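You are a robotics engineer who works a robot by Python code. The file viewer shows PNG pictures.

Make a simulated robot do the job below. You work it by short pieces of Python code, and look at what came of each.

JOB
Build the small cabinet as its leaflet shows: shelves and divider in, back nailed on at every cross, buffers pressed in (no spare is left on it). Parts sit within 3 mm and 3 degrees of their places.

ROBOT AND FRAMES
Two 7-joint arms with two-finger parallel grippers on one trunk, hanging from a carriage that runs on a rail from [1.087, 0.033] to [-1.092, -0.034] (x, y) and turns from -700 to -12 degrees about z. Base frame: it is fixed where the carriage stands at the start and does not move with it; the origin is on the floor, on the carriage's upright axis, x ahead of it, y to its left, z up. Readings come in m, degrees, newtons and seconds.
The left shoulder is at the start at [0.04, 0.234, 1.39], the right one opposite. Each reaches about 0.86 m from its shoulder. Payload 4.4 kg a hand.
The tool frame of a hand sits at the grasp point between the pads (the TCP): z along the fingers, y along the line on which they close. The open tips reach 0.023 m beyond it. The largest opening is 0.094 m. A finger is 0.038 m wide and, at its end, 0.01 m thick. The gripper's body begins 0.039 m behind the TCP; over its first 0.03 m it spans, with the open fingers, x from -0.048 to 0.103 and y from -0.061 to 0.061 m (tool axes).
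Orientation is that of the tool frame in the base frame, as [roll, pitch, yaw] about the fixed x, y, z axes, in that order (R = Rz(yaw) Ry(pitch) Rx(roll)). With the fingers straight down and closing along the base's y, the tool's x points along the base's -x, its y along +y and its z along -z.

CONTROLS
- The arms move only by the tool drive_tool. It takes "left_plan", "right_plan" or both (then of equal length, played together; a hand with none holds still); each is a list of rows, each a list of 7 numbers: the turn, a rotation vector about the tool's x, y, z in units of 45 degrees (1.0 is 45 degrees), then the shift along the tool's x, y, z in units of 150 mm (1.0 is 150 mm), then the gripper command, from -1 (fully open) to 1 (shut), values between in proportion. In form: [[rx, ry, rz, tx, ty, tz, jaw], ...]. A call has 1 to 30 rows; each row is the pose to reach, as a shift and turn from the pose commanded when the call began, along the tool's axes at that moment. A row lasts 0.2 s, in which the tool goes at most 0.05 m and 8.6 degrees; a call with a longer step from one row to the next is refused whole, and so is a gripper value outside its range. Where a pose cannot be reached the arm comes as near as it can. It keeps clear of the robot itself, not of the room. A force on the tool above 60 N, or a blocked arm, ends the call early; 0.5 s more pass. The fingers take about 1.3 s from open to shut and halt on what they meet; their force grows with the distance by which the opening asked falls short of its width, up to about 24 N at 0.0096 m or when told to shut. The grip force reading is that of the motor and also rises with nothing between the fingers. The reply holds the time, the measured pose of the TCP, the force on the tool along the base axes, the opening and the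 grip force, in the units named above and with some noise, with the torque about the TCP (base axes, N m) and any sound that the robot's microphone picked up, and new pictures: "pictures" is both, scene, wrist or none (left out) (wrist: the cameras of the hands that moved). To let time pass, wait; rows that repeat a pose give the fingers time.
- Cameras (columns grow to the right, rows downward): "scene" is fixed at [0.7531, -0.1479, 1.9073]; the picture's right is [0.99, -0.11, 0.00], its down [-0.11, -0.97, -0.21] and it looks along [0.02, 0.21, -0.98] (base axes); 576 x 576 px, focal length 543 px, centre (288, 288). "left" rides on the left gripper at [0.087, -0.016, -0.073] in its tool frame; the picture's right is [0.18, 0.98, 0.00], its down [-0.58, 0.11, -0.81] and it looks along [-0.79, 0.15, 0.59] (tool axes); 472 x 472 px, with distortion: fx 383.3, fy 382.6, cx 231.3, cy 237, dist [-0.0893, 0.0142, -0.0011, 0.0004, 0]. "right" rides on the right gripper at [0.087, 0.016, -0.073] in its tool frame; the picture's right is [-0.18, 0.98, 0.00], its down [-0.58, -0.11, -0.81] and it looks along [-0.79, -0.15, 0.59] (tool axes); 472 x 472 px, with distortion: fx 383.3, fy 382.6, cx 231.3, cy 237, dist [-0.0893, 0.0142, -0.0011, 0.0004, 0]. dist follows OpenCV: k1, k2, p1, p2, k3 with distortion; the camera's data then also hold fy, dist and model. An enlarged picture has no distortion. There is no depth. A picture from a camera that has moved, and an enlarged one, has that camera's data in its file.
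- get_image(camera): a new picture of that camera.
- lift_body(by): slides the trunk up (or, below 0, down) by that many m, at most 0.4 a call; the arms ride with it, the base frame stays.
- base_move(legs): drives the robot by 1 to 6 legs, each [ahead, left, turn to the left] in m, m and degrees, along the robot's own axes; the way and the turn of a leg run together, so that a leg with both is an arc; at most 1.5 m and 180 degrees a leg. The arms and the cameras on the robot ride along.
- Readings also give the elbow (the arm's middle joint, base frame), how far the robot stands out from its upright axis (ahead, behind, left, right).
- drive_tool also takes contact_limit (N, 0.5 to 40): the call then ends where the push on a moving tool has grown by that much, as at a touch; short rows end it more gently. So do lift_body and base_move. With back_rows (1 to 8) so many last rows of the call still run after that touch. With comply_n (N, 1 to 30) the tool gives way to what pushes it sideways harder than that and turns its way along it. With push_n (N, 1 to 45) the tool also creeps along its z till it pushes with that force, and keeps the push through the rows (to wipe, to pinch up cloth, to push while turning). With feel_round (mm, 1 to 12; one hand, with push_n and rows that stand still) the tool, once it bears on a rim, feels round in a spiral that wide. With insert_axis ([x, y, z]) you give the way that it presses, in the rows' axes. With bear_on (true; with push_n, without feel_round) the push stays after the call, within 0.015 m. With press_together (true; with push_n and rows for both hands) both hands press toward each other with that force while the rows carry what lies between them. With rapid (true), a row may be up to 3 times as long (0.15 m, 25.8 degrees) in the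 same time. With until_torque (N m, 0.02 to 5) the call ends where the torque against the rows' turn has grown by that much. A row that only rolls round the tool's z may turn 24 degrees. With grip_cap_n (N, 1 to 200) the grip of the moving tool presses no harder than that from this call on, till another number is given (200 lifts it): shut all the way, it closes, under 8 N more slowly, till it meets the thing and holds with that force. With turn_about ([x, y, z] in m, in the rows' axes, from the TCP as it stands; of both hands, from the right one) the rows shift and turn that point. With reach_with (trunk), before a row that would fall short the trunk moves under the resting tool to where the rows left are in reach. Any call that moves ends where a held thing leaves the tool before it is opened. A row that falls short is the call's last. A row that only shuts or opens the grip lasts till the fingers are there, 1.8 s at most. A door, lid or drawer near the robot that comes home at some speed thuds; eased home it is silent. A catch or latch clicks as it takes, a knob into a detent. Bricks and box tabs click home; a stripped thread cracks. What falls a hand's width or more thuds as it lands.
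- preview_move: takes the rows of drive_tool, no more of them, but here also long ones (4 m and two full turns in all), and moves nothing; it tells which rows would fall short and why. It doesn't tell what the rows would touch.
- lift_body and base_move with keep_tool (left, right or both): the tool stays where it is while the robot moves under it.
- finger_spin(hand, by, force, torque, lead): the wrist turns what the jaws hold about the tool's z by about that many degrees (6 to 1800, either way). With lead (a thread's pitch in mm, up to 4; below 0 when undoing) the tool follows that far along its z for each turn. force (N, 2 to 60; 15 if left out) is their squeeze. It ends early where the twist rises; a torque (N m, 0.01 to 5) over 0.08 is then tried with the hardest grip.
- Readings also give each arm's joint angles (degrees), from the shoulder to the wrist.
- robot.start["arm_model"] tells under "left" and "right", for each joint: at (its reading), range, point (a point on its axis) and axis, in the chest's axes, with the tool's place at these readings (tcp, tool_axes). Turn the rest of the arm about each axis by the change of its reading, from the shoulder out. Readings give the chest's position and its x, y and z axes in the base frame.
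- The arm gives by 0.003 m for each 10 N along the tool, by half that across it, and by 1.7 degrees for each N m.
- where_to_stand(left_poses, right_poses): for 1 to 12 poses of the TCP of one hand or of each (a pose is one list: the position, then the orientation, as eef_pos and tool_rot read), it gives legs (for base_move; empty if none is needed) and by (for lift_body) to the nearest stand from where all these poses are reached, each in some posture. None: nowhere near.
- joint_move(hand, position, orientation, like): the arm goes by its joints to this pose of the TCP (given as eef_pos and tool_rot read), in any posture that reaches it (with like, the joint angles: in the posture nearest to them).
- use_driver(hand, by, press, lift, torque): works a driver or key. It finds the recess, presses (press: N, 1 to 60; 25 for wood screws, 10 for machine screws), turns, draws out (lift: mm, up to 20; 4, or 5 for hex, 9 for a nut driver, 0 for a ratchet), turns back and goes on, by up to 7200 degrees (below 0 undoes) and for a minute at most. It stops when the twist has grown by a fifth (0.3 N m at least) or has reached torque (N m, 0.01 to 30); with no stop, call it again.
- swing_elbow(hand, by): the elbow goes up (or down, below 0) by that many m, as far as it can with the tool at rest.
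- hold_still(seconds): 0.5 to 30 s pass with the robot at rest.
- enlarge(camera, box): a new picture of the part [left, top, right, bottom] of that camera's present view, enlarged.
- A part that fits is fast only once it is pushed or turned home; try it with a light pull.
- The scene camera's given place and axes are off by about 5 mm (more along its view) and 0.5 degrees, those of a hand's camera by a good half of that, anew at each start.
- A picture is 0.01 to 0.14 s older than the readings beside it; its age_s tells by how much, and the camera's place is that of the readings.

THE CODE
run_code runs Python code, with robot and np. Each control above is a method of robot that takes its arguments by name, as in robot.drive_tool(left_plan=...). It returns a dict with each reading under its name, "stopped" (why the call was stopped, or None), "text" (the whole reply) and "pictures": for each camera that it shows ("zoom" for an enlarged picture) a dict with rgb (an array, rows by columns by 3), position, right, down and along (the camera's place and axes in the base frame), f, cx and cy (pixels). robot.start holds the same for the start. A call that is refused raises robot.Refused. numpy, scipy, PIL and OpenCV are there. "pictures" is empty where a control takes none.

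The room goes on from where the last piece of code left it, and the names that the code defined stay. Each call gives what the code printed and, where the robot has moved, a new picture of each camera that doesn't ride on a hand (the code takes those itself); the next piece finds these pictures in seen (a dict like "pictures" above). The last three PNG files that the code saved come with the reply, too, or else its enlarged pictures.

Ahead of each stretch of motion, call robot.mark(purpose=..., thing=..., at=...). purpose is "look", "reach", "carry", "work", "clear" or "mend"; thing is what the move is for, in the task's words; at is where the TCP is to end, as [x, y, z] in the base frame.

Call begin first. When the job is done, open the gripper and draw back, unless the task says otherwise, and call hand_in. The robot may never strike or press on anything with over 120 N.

Request:
begin()

```text
The code runs in /workdir/runs/start0.
time_s: 0.0
left_eef_pos: [0.47, 0.1969, 1.1107]
left_tool_rot: [179.9, 0.0, -179.9]
left_contact_force: [-0.3, 0.8, 0.6]
left_wrist_torque: [0.03, 0.02, 0.0]
left_finger_gap: 0.094
left_grasp_force: 0.1
left_joint angles: [39.1, 32.8, -41.3, 111.5, 53.8, -115.0, 52.0]
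left_elbow: [0.263, 0.4215, 1.1514]
right_eef_pos: [0.5284, -0.2228, 1.131]
right_tool_rot: [-180.0, 0.1, -180.0]
right_contact_force: [0.2, -0.9, 0.6]
right_wrist_torque: [0.02, -0.03, -0.02]
right_finger_gap: 0.0942
right_grasp_force: 0.0
right_joint angles: [63.3, 42.3, -68.1, 100.3, -108.7, 96.3, -126.8]
right_elbow: [0.3104, -0.4658, 1.2683]
trunk travel left (down, up): [-0.527, 0.243]
robot x, y, heading: [-0.0002, -0.0003, -0.1]
stands out: [0.582, 0.094, 0.5, 0.544]
chest position: [0.0012, 0.0, 1.391]
chest axes: [[1.0, 0.0, 0.0], [0.0, 1.0, 0.0], [0.0, 0.0, 1.0]]
at 0 s; pictures: scene
```

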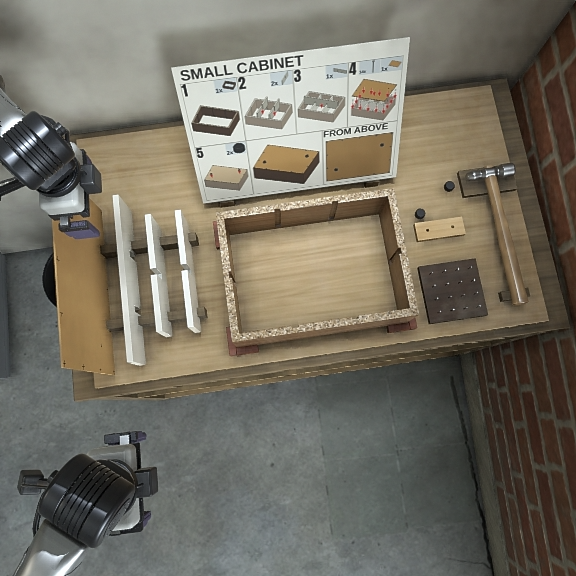

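```python
import numpy as np, cv2, json
from PIL import Image
print(robot.start.keys())
for k,v in robot.start.items():
    if k not in('pictures','text'): print(k,v)
print({k:v for k,v in robot.start['pictures']['scene'].items() if k!='rgb'})
def save(p,name):
    Image.fromarray(p['rgb']).save(name)
z=robot.enlarge(camera='scene',box=[165,30,415,210]); print(z['text']); save(z['pictures']['zoom'],'leaf.png')
print({k:v for k,v in z['pictures']['zoom'].items() if k!='rgb'}, z['pictures']['zoom']['rgb'].shape)
```

```text
dict_keys(['stopped', 'text', 'time_s', 'left_eef_pos', 'left_tool_rot', 'left_contact_force', 'left_wrist_torque', 'left_finger_gap', 'left_grasp_force', 'left_joint angles', 'left_elbow', 'right_eef_pos', 'right_tool_rot', 'right_contact_force', 'right_wrist_torque', 'right_finger_gap', 'right_grasp_force', 'right_joint angles', 'right_elbow', 'trunk travel left (down, up)', 'robot x, y, heading', 'stands out', 'chest position', 'chest axes', 'pictures', 'arm_model'])
stopped None
time_s 0.0
left_eef_pos [0.47, 0.1969, 1.1107]
left_tool_rot [179.9, 0.0, -179.9]
left_contact_force [-0.3, 0.8, 0.6]
left_wrist_torque [0.03, 0.02, 0.0]
left_finger_gap 0.094
left_grasp_force 0.1
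left_joint angles [39.1, 32.8, -41.3, 111.5, 53.8, -115.0, 52.0]
left_elbow [0.263, 0.4215, 1.1514]
right_eef_pos [0.5284, -0.2228, 1.131]
right_tool_rot [-180.0, 0.1, -180.0]
right_contact_force [0.2, -0.9, 0.6]
right_wrist_torque [0.02, -0.03, -0.02]
right_finger_gap 0.0942
right_grasp_force 0.0
right_joint angles [63.3, 42.3, -68.1, 100.3, -108.7, 96.3, -126.8]
right_elbow [0.3104, -0.4658, 1.2683]
trunk travel left (down, up) [-0.527, 0.243]
robot x, y, heading [-0.0002, -0.0003, -0.1]
stands out [0.582, 0.094, 0.5, 0.544]
chest position [0.0012, 0.0, 1.391]
chest axes [[1.0, 0.0, 0.0], [0.0, 1.0, 0.0], [0.0, 0.0, 1.0]]
arm_model {'left': {'at': [39.07, 32.77, -41.25, 111.55, 53.82, -115.01, 52.04], 'range': [[-66.0, 170.0], [-23.0, 147.0], [-147.0, 147.0], [2.0, 144.0], [-164.0, 164.0], [-115.0, 115.0], [-172.0, 172.0]], 'point': [[0.04, 0.1614, 0.0], [0.04, 0.2343, 0.0], [0.0995, 0.2952, -0.0733], [0.2638, 0.4197, -0.2383], [0.3465, 0.3547, -0.211], [0.4699, 0.1965, -0.1174], [0.4699, 0.1965, -0.1724]], 'axis': [[0.0, -1.0, 0.0], [0.7764, 0.0, 0.6303], [-0.53, -0.5412, 0.6528], [-0.2555, -0.6322, -0.7315], [-0.5575, 0.7145, -0.4228], [-0.7884, -0.6152, 0.0], [0.0, 0.0, 1.0]], 'slides': [False, False, False, False, False, False, False], 'tcp': [0.4699, 0.1965, -0.2794], 'tool_axes': [[-1.0, 0.0, 0.0], [0.0, 1.0, 0.0], [0.0, 0.0, -1.0]]}, 'right': {'at': [63.26, 42.27, -68.15, 100.29, -108.68, 96.34, -126.78], 'range': [[-66.0, 170.0], [-23.0, 147.0], [-147.0, 147.0], [2.0, 144.0], [-164.0, 164.0], [-115.0, 115.0], [-172.0, 172.0]], 'point': [[0.04, -0.1614, 0.0], [0.04, -0.2344, 0.0], [0.1143, -0.3099, -0.0374], [0.3102, -0.4647, -0.1231], [0.3966, -0.3987, -0.1215], [0.5283, -0.2225, -0.0971], [0.5283, -0.2225, -0.1521]], 'axis': [[0.0, -1.0, 0.0], [-0.4499, 0.0, -0.8931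], [0.6609, -0.6726, -0.333], [0.194, -0.2755, 0.9415], [0.5953, 0.7959, 0.1102], [-0.8008, 0.5989, 0.0002], [-0.0003, -0.0001, -1.0]], 'slides': [False, False, False, False, False, False, False], 'tcp': [0.5283, -0.2225, -0.2591], 'tool_axes': [[-1.0, 0.0002, 0.0003], [0.0002, 1.0, -0.0001], [-0.0003, -0.0001, -1.0]]}}
{'position': array([ 0.7531, -0.1479,  1.9073]), 'right': array([ 0.994 , -0.1097,  0.    ]), 'down': array([-0.1074, -0.9725, -0.2065]), 'along': array([ 0.0227,  0.2052, -0.9785]), 'f': 543.2, 'cx': 288.0, 'cy': 288.0, 'age_s': 0.12}
2.30 times; it has an f, cx and cy of its own
{'position': array([ 0.7531, -0.1479,  1.9073]), 'right': array([ 0.994 , -0.1097,  0.    ]), 'down': array([-0.1074, -0.9725, -0.2065]), 'along': array([ 0.0227,  0.2052, -0.9785]), 'f': 1251.4, 'cx': 283.4, 'cy': 663.6, 'age_s': 0.12} (576, 576, 3)
at 0 s; pictures: leaf.png
```

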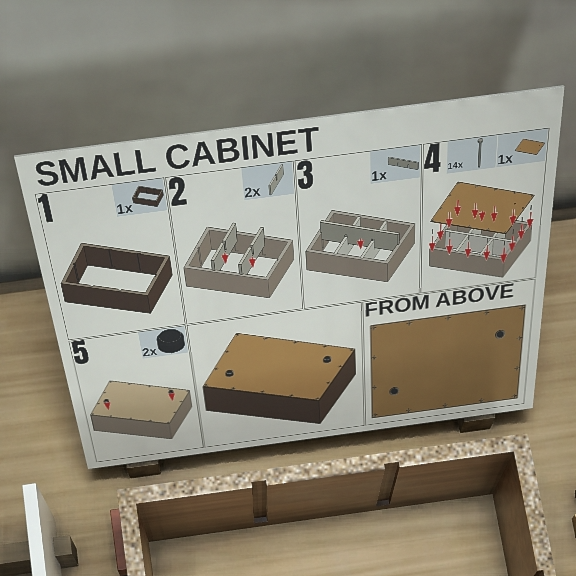

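```python
def zoom(box,name,cam='scene',scale=None):
    z=robot.enlarge(camera=cam,box=[int(b) for b in box]); p=z['pictures']['zoom']
    im=Image.fromarray(p['rgb'])
    if scale: im=im.resize((int(im.width*scale),int(im.height*scale)),Image.LANCZOS)
    if name: im.save(name)
    return p
zoom([235,62,325,152],'a.png',scale=1.6); zoom([320,50,410,140],'b.png',scale=1.6); zoom([314,110,404,200],'c.png',scale=1.6)
```

```text
at 0 s; pictures: a.png, b.png, c.png
```

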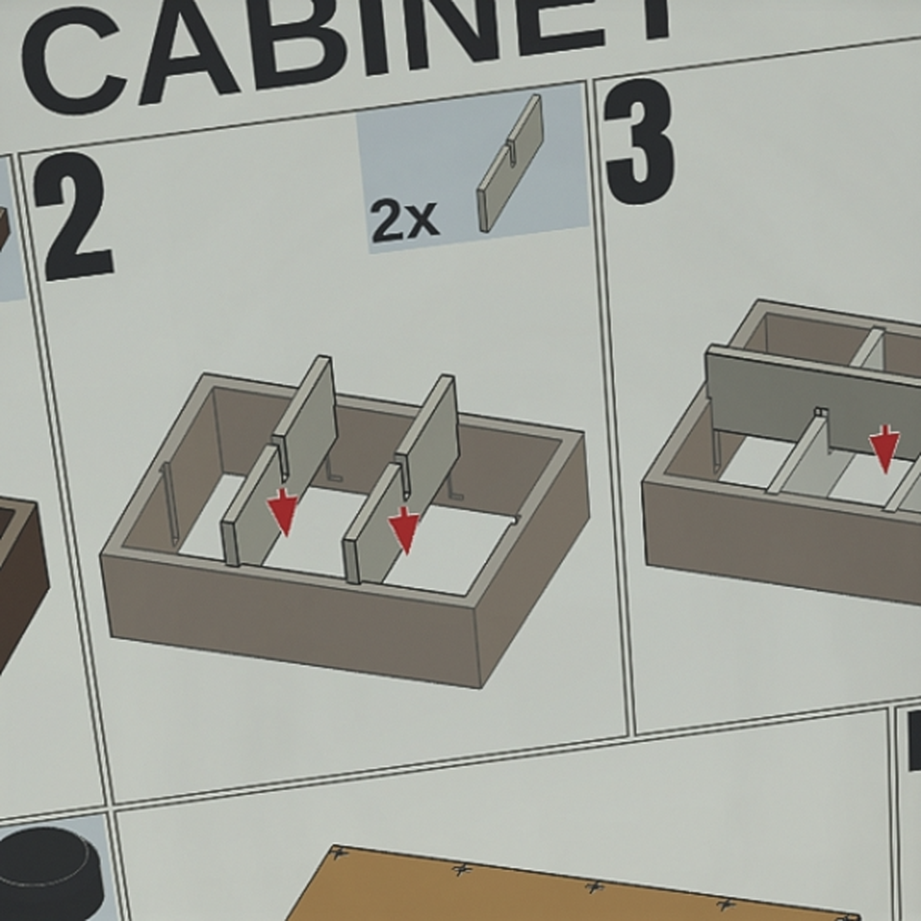

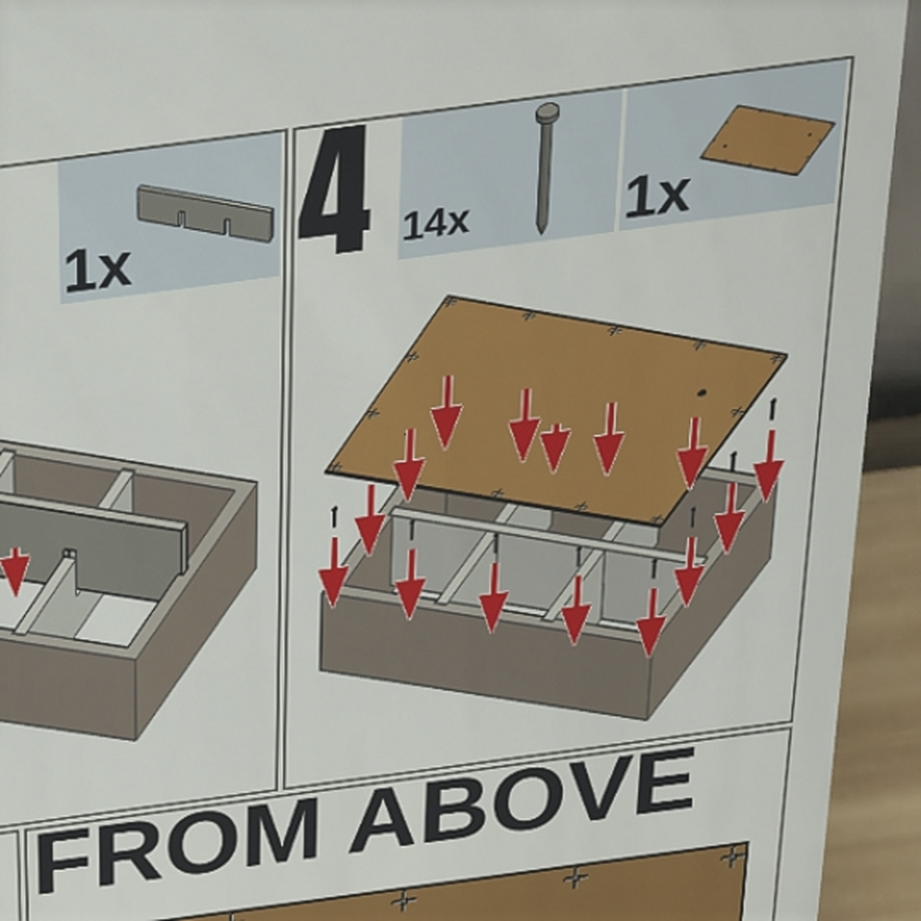

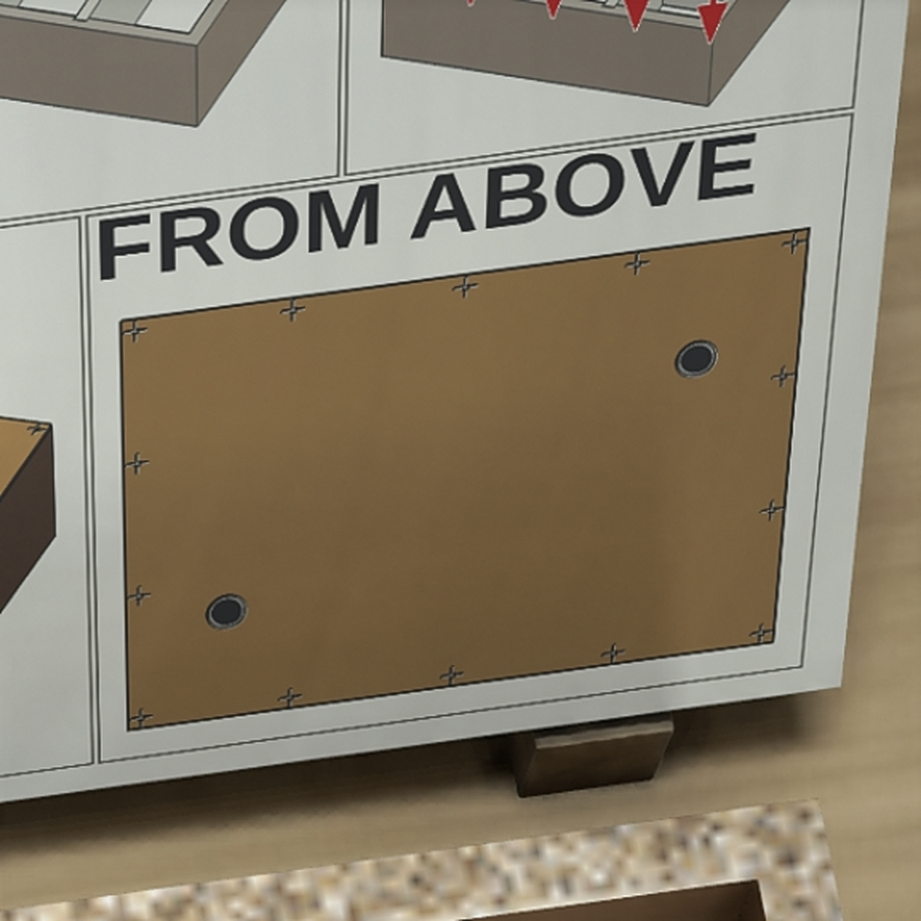

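```python
zoom([40,185,230,385],'a.png',scale=1.7); zoom([205,160,425,370],'b.png',scale=1.7); zoom([395,150,560,335],'c.png',scale=1.7)
```

```text
at 0 s; pictures: a.png, b.png, c.png
```

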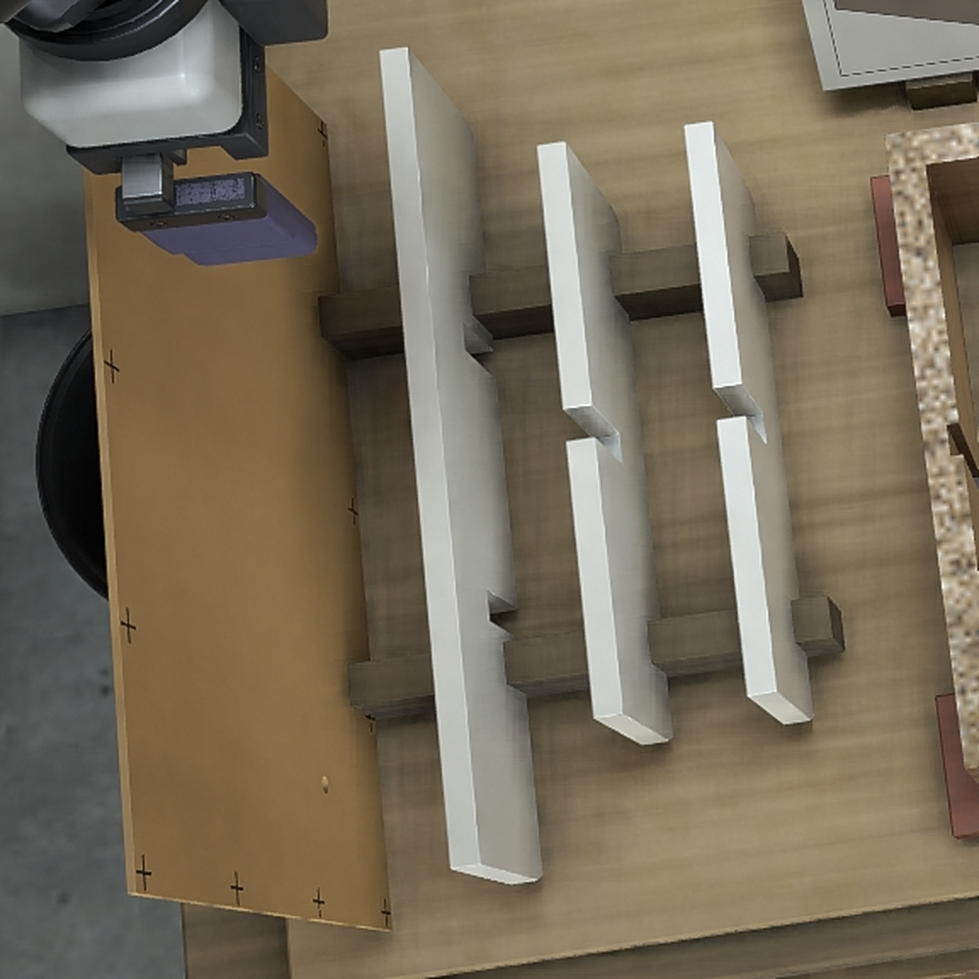

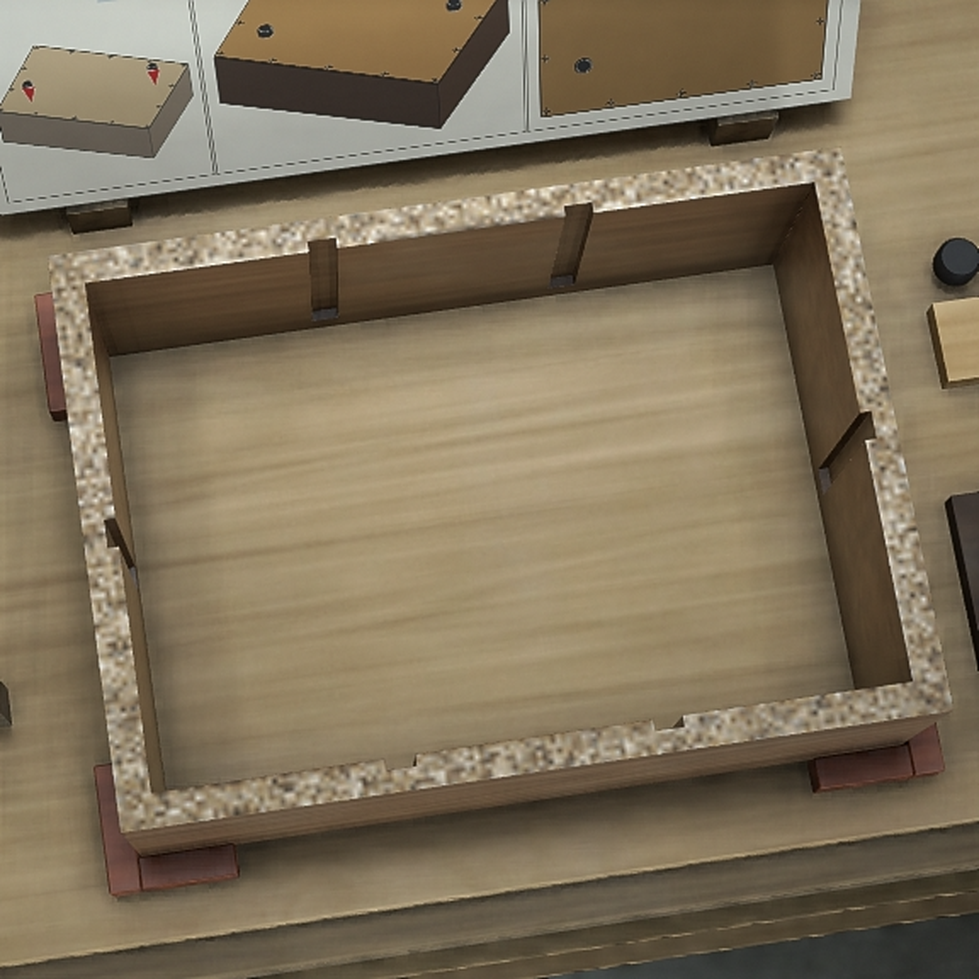

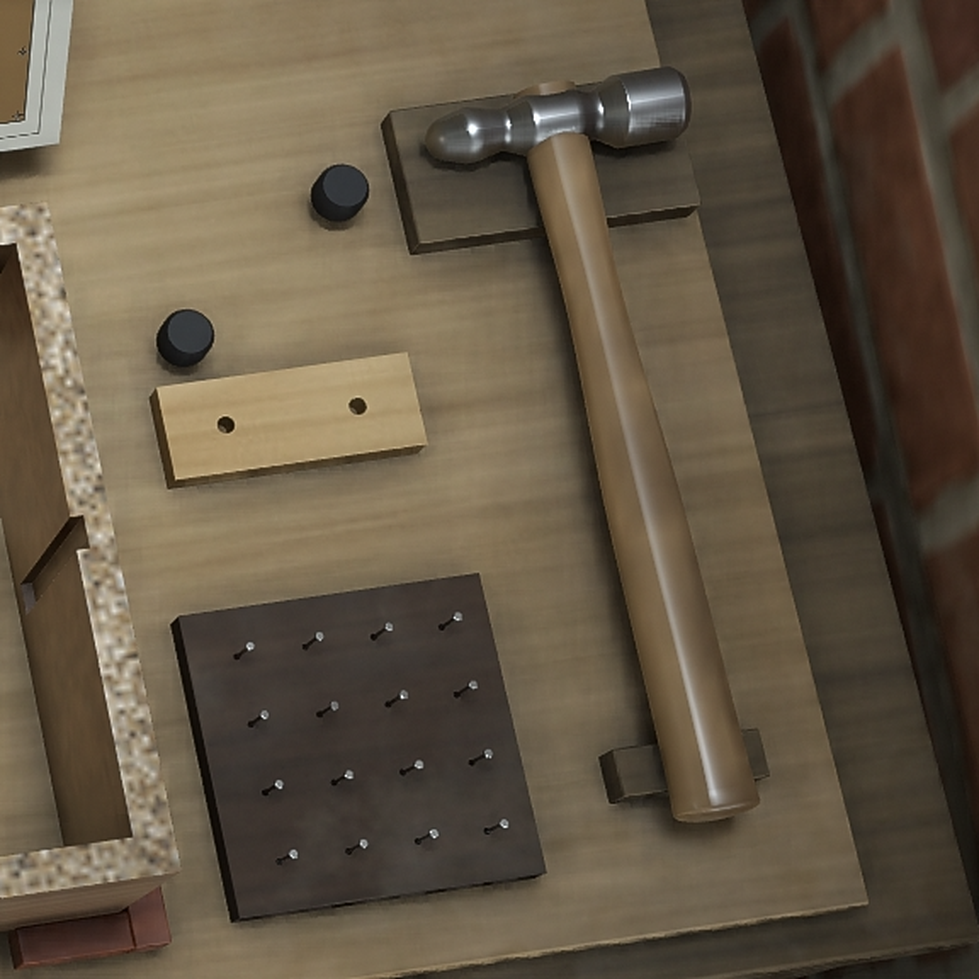

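```python
L0=robot.get_image(camera='left')['pictures']['left']; R0=robot.get_image(camera='right')['pictures']['right']
print({k:v for k,v in L0.items() if k!='rgb'}); print({k:v for k,v in R0.items() if k!='rgb'})
Image.fromarray(np.hstack([L0['rgb'],R0['rgb']])).resize((1888,944),Image.LANCZOS).save('a.png')
zoom([405,170,480,245],'b.png',scale=1.6); zoom([185,130,275,220],'c.png',scale=1.6)
```

```text
{'position': array([0.3824, 0.1803, 1.1829]), 'right': array([-1.846e-01,  9.828e-01, -6.000e-04]), 'down': array([0.5819, 0.1099, 0.8058]), 'along': array([ 0.792 ,  0.1484, -0.5922]), 'f': 383.3, 'cx': 231.3, 'cy': 237.0, 'fy': 382.6, 'dist': array([-0.0893,  0.0142, -0.0011,  0.0004,  0.    ]), 'model': 'radial', 'age_s': 0.04}
{'position': array([ 0.4408, -0.2062,  1.2042]), 'right': array([ 1.835e-01,  9.830e-01, -1.000e-04]), 'down': array([ 0.581 , -0.1084,  0.8066]), 'along': array([ 0.7929, -0.148 , -0.5911]), 'f': 383.3, 'cx': 231.3, 'cy': 237.0, 'fy': 382.6, 'dist': array([-0.0893,  0.0142, -0.0011,  0.0004,  0.    ]), 'model': 'radial', 'age_s': 0.037}
at 0 s; pictures: a.png, b.png, c.png
```

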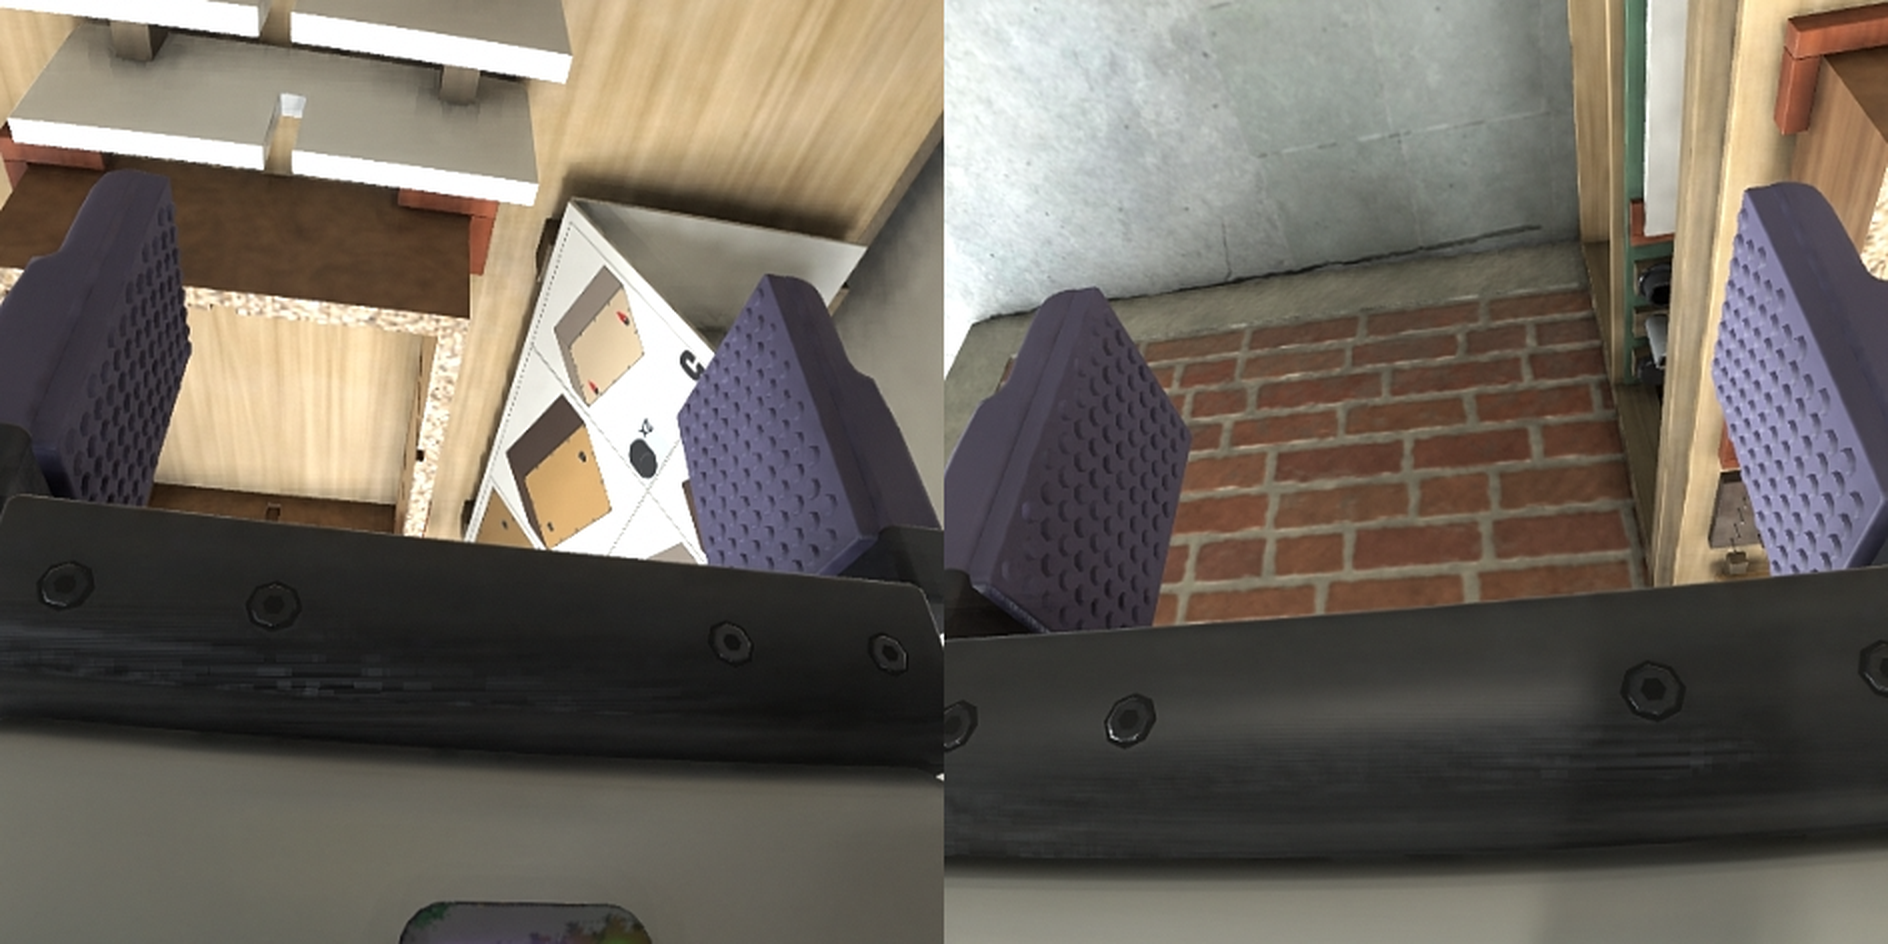

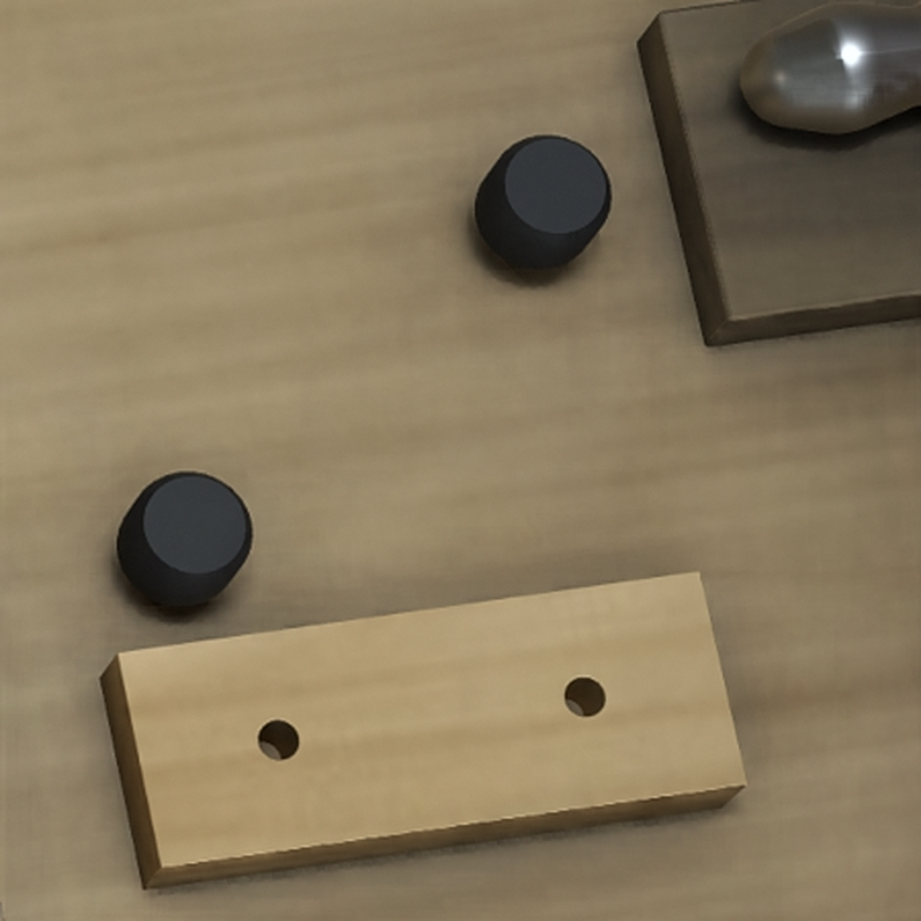

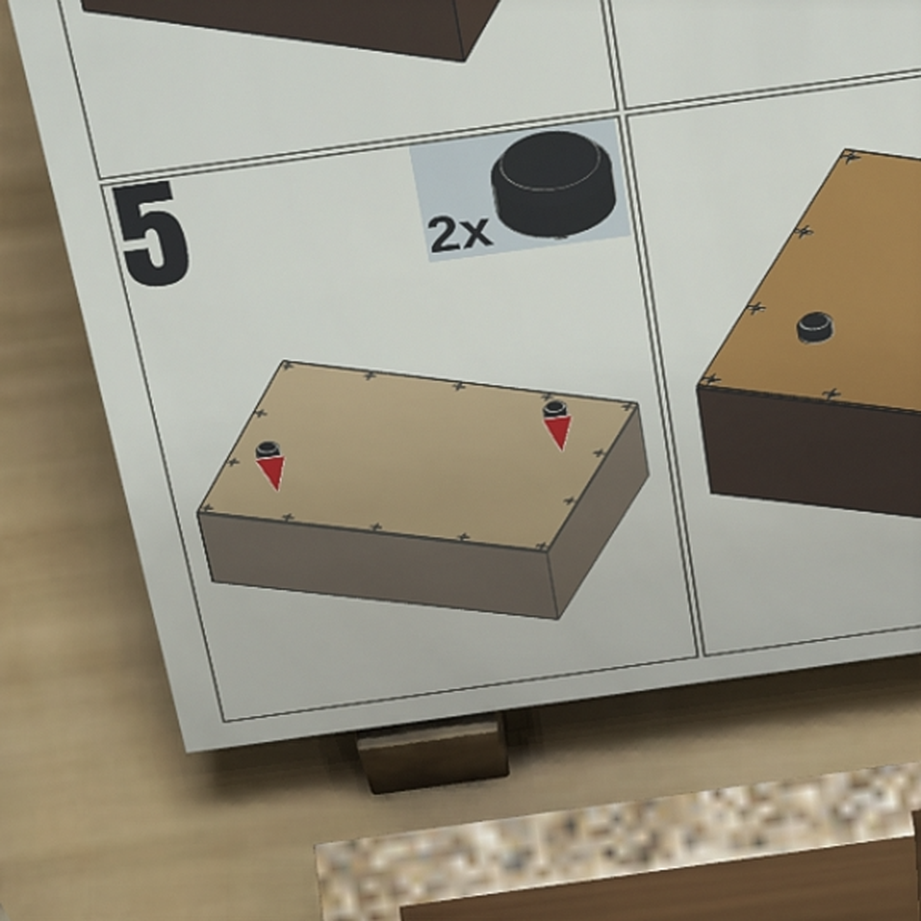

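```python
from scipy.spatial.transform import Rotation as Rot
from scipy.optimize import least_squares
np.set_printoptions(precision=4,suppress=True,linewidth=160)
def camR(p):
    M=np.array([p['right'],p['down'],p['along']],float).T
    u,s,vt=np.linalg.svd(M); return u@vt
def ray(p,u,v):
    if 'dist' in p and p['dist'] is not None and np.any(p['dist']):
        K=np.array([[p['f'],0,p['cx']],[0,p.get('fy',p['f']),p['cy']],[0,0,1.]])
        x,y=cv2.undistortPoints(np.array([[[u,v]]],float),K,np.array(p['dist'],float))[0,0]
    else:
        x=(u-p['cx'])/p['f']; y=(v-p['cy'])/p.get('fy',p['f'])
    d=camR(p)@np.array([x,y,1.]); return np.array(p['position'],float),d/np.linalg.norm(d)
def proj(p,X):
    X=np.atleast_2d(X); c=(X-np.array(p['position']))@camR(p)
    x=c[:,0]/c[:,2]; y=c[:,1]/c[:,2]
    if 'dist' in p and p['dist'] is not None and np.any(p['dist']):
        k1,k2,p1,p2,k3=p['dist']; r2=x*x+y*y; s=1+k1*r2+k2*r2**2+k3*r2**3
        x,y=x*s+2*p1*x*y+p2*(r2+2*x*x), y*s+p1*(r2+2*y*y)+2*p2*x*y
    return np.stack([p['f']*x+p['cx'],p.get('fy',p['f'])*y+p['cy']],1)
def onz(p,u,v,z):
    o,d=ray(p,u,v); return o+d*(z-o[2])/d[2]
def tri(rays):
    A=np.zeros((3,3)); b=np.zeros(3)
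    for o,d in rays:
        M=np.eye(3)-np.outer(d,d); A+=M; b+=M@o
    X=np.linalg.solve(A,b)
    return X,[round(float(np.linalg.norm((np.eye(3)-np.outer(d,d))@(X-o)))*1000,1) for o,d in rays]
S0=robot.start['pictures']['scene']
zA=zoom([40,185,230,385],None); zB=zoom([205,160,425,370],None); zC=zoom([395,150,560,335],None)
k=576/979
def sr(z,u,v): return ray(z,u*k,v*k)
def lr(u,v): return ray(L0,u/2-.25,v/2-.25)
print('carcass top far-left',tri([sr(zB,50,256),lr(469,319)]))
print('inner far-left',tri([sr(zB,86,283),lr(436,336)]))
print('shelf1 top far -x',tri([sr(zA,684,125),lr(537,184)]))
print('shelf1 top far +x',tri([sr(zA,712,122),lr(533,205)]))
print('shelf1 top near -x',tri([sr(zA,748,696),lr(8,118)]))
print('shelf1 top near +x',tri([sr(zA,775,692),lr(15,142)]))
print('shelf2 top far -x',tri([sr(zA,538,145),lr(570,57)]))
print('shelf2 top far +x',tri([sr(zA,565,142),lr(566,83)]))
print('leaflet bottom left',tri([sr(zA,821,90),lr(571,198)]))
print('red stop far',tri([sr(zA,872,178),lr(497,203)]))
```

```text
carcass top far-left (array([0.6516, 0.2347, 0.8804]), [1.0, 1.0])
inner far-left (array([0.6665, 0.2198, 0.8809]), [1.3, 1.3])
shelf1 top far -x (array([0.5693, 0.2495, 0.8771]), [0.7, 0.7])
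shelf1 top far +x (array([0.5806, 0.2503, 0.8762]), [0.3, 0.3])
shelf1 top near -x (array([0.5783, 0.015 , 0.8712]), [1.3, 1.3])
shelf1 top near +x (array([0.5892, 0.0155, 0.8719]), [1.5, 1.5])
shelf2 top far -x (array([0.5102, 0.2468, 0.8797]), [0.4, 0.4])
shelf2 top far +x (array([0.521 , 0.2479, 0.8785]), [0.2, 0.2])
leaflet bottom left (array([0.6173, 0.2864, 0.8064]), [0.7, 0.7])
red stop far (array([0.6351, 0.2478, 0.796 ]), [0.3, 0.3])
at 0 s; pictures: 013_zoom.png, 014_zoom.png, 015_zoom.png
```

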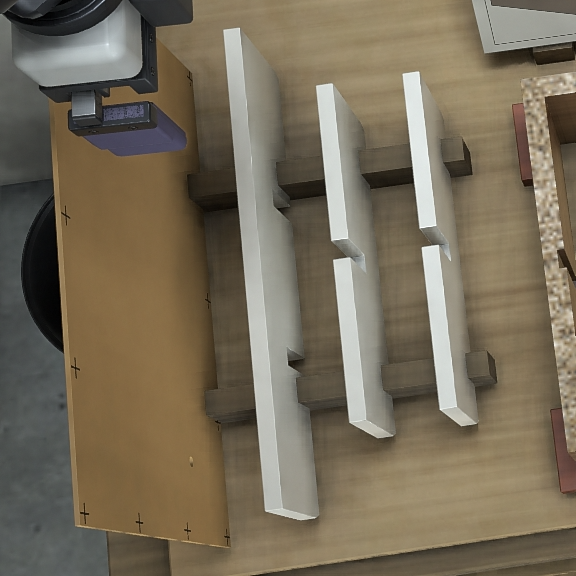

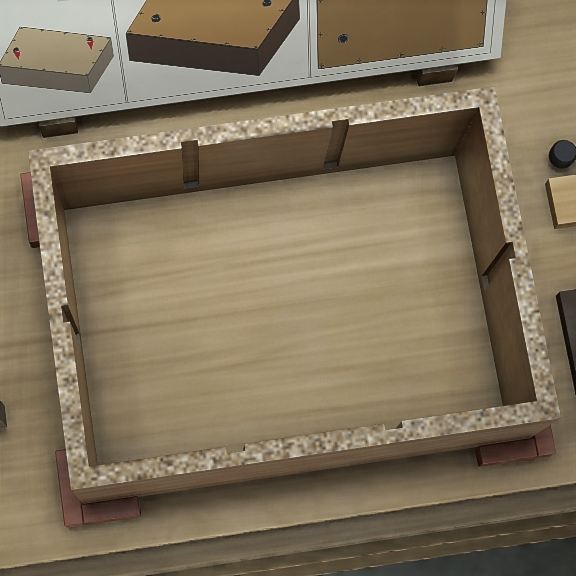

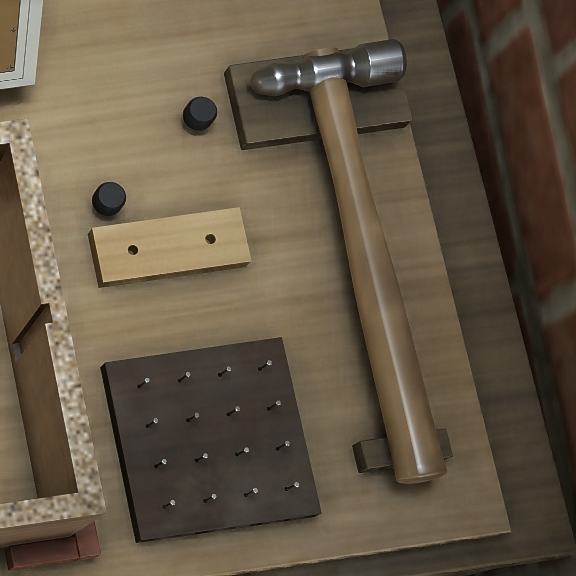

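```python
def so(z,u,v,h): return onz(z,u*k,v*k,h)
zt=0.877
for n,(u,v) in dict(FL=(50,256),FR=(841,149),NR=(952,712),NL=(119,832),iFL=(86,283),iFR=(814,183),iNR=(912,682),iNL=(152,793),
   g1f_a=(308,241),g1f_b=(335,238),g2f_a=(566,206),g2f_b=(593,203),g1n_a=(386,772),g1n_b=(416,767),g2n_a=(654,730),g2n_b=(684,726),
   gl_a=(105,520),gl_b=(109,547),gr_a=(870,411),gr_b=(875,438)).items(): print(n,so(zB,u,v,zt))
# height from vertical edges
def vert(z,top,bot,ztop):
    P=so(z,*top,ztop); o,d=sr(z,*bot); return tri([(o,d),(P,np.array([0,0,1.]))])
print('carcass bottom',vert(zB,(814,183),(774,265),zt),vert(zB,(86,283),(110,355),zt))
print('groove bottom',vert(zB,(566,206),(552,277),zt))
print('shelf bottom',vert(zA,(775,692),(812,720),0.874),vert(zA,(622,713),(671,741),0.874),vert(zA,(477,864),(541,879),0.874))
for n,(u,v) in dict(s1a=(684,125),s1b=(712,122),s1c=(775,692),s1d=(748,696),s2a=(538,145),s2b=(565,142),s2c=(622,713),s2d=(594,717),da=(380,50),db=(408,47),dc=(477,864),dd=(450,868),
   s1n1=(741,384),s1n2=(746,417),s2n1=(590,405),s2n2=(594,438)).items(): print(n,so(zA,u,v,0.874))
print('back bottom near',so(zA,392,931,0.785),vert(zA,(392,931),(135,894),0.785))
for n,(u,v,h) in dict(nail00=(250,647,.81),nail03=(457,617,.81),nail30=(293,855,.81),nail33=(504,824,.81),buf1=(190,332,.80),buf2=(345,186,.80),hface=(688,103,.82),hpeen=(427,145,.82),hend=(715,808,.82),heye=(550,115,.82),benchNR=(868,905,.782)).items(): print(n,so(zC,u,v,h))
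print('leaflet',onz(S0,203,203,.80),onz(S0,396,182,.80))
```

```text
FL [0.6514 0.237  0.877 ]
FR [1.0119 0.2486 0.877 ]
NR [ 1.0209 -0.012   0.877 ]
NL [ 0.6593 -0.0242  0.877 ]
iFL [0.6664 0.2226 0.877 ]
iFR [0.9974 0.2338 0.877 ]
iNR [1.0058 0.0029 0.877 ]
iNL [ 0.6748 -0.0091  0.877 ]
g1f_a [0.7673 0.2314 0.877 ]
g1f_b [0.7795 0.2315 0.877 ]
g2f_a [0.8846 0.2352 0.877 ]
g2f_b [0.8969 0.2353 0.877 ]
g1n_a [ 0.7754 -0.0111  0.877 ]
g1n_b [ 0.7884 -0.0104  0.877 ]
g2n_a [ 0.8921 -0.0057  0.877 ]
g2n_b [ 0.9052 -0.0054  0.877 ]
gl_a [0.6653 0.1129 0.877 ]
gl_b [0.666  0.1006 0.877 ]
gr_a [1.0062 0.1252 0.877 ]
gr_b [1.0065 0.1127 0.877 ]
carcass bottom (array([0.9973, 0.2338, 0.7675]), [0.1, 0.1]) (array([0.6662, 0.2225, 0.7708]), [0.2, 0.2])
groove bottom (array([0.885 , 0.235 , 0.7816]), [0.4, 0.4])
shelf bottom (array([0.5888, 0.0142, 0.7841]), [0.3, 0.3]) (array([0.5285, 0.0123, 0.7823]), [0.0, 0.0]) (array([ 0.4694, -0.0397,  0.7786]), [0.4, 0.4])
s1a [0.5688 0.2515 0.874 ]
s1b [0.5803 0.2515 0.874 ]
s1c [0.5886 0.014  0.874 ]
s1d [0.5779 0.0136 0.874 ]
s2a [0.5089 0.2494 0.874 ]
s2b [0.5199 0.2495 0.874 ]
s2c [0.5285 0.0123 0.874 ]
s2d [0.5176 0.012  0.874 ]
da [0.4465 0.2977 0.874 ]
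db [0.458  0.2978 0.874 ]
dc [ 0.4692 -0.0401  0.874 ]
dd [ 0.4588 -0.0405  0.874 ]
s1n1 [0.5842 0.1396 0.874 ]
s1n2 [0.5852 0.1258 0.874 ]
s2n1 [0.5235 0.1376 0.874 ]
s2n2 [0.5243 0.1239 0.874 ]
back bottom near [ 0.4081 -0.0547  0.785 ] (array([ 0.408 , -0.0553,  1.0484]), [0.6, 0.6])
nail00 [1.08   0.0826 0.81  ]
nail03 [1.163  0.0857 0.81  ]
nail30 [ 1.083  -0.0009  0.81  ]
nail33 [1.1663 0.0021 0.81  ]
buf1 [1.0804 0.2172 0.8   ]
buf2 [1.1537 0.2725 0.8   ]
hface [1.2907 0.285  0.82  ]
hpeen [1.1824 0.2787 0.82  ]
hend [ 1.2443 -0.002   0.82  ]
heye [1.2342 0.286  0.82  ]
benchNR [ 1.3138 -0.0419  0.782 ]
leaflet [0.6173 0.2905 0.8   ] [1.0378 0.2926 0.8   ]
at 0 s; pictures: none, as the robot has not moved
```

```python
import time
zG=zoom([5,415,175,575],'a.png',scale=1.6); zH=zoom([0,80,170,250],'b.png',scale=1.6)
zI=zoom([90,420,170,545],'c.png',scale=1.6)
Rl=Rot.from_euler('xyz',robot.start['left_tool_rot'],degrees=True).as_matrix(); pl=np.array(robot.start['left_eef_pos'])
for u,v in [(15,495),(920,590),(135,172),(770,277),(191,352),(678,413)]:
    o,d=lr(u,v); o=Rl.T@(o-pl); d=Rl.T@d
    print((u,v),'z=-.039',o+d*(-0.039-o[2])/d[2],' y=+-.047',o+d*(np.sign(u-460)*0.047-o[1])/d[1])
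for u,v in [(490,85),(510,80),(100,140),(560,330),(80,400),(540,318),(95,388)]: print((u,v),onz(S0,u,v,0.77))
H=cv2.getPerspectiveTransform(np.float32([[120,320],[810,228],[773,643],[128,731]]),np.float32([[-180,130],[180,130],[180,-130],[-180,-130]]))
pts=np.float32([[696,359],[226,612],[135,331],[293,311],[465,287],[637,264],[794,243],[782,377],[771,510],[760,634],[613,653],[451,675],[289,697],[141,718],[139,596],[137,464]])
print(cv2.perspectiveTransform(pts[None],H)[0].round(1))
# back panel in rack: plane through its bottom near corner
n=np.array([np.cos(.031),np.sin(.031),0]); P0=np.array([0.408,-0.0553,1.0])
for u,v in [(135,894),(392,931),(325,784),(143,873),(237,888),(319,902),(386,912),(128,625),(112,366),(354,511),(323,131)]:
    o,d=sr(zA,u,v); print((u,v),o+d*((P0-o)@n)/(d@n))
```

```text
(15, 495) z=-.039 [ 0.0339 -0.0423 -0.039 ]  y=+-.047 [ 0.0242 -0.047  -0.033 ]
(920, 590) z=-.039 [ 0.0329  0.0383 -0.039 ]  y=+-.047 [ 0.0242  0.047  -0.0337]
(135, 172) z=-.039 [ 0.0646 -0.0283 -0.039 ]  y=+-.047 [ 0.029  -0.047   0.0125]
(770, 277) z=-.039 [ 0.0643  0.0051 -0.039 ]  y=+-.047 [0.0187 0.047  0.0262]
(191, 352) z=-.039 [ 0.0525 -0.0267 -0.039 ]  y=+-.047 [-0.0162 -0.047   0.0259]
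(678, 413) z=-.039 [ 0.0526  0.0046 -0.039 ]  y=+-.047 [-0.0183  0.047   0.0283]
(490, 85) [1.2988 0.5182 0.77  ]
(510, 80) [1.3474 0.5258 0.77  ]
(100, 140) [0.3929 0.4788 0.77  ]
(560, 330) [ 1.3388 -0.062   0.77  ]
(80, 400) [ 0.3298 -0.0959  0.77  ]
(540, 318) [ 1.3021 -0.0323  0.77  ]
(95, 388) [ 0.3612 -0.075   0.77  ]
[[ 124.7   60.1]
 [-125.4  -59.9]
 [-172.3  122.3]
 [ -90.   121.7]
 [  -0.2  122.3]
 [  89.8  122.3]
 [ 172.2  122.4]
 [ 172.    41.9]
 [ 172.3  -41.6]
 [ 172.2 -122.7]
 [  90.  -122. ]
 [  -0.4 -121.9]
 [ -90.5 -121.9]
 [-172.7 -122.4]
 [-172.6  -41.9]
 [-172.5   41.7]]
(135, 894) [ 0.408  -0.0559  1.049 ]
(392, 931) [ 0.408  -0.0547  0.7846]
(325, 784) [ 0.4063 -0.0002  0.8564]
(143, 873) [ 0.4078 -0.0486  1.0416]
(237, 888) [ 0.4078 -0.0481  0.959 ]
(319, 902) [ 0.4078 -0.0479  0.8733]
(386, 912) [ 0.4077 -0.0471  0.7908]
(128, 625) [0.4053 0.0332 1.0424]
(112, 366) [0.4025 0.1218 1.0436]
(354, 511) [0.4024 0.1243 0.7935]
(323, 131) [0.3971 0.2958 0.7971]
at 0 s; pictures: a.png, b.png, c.png
```

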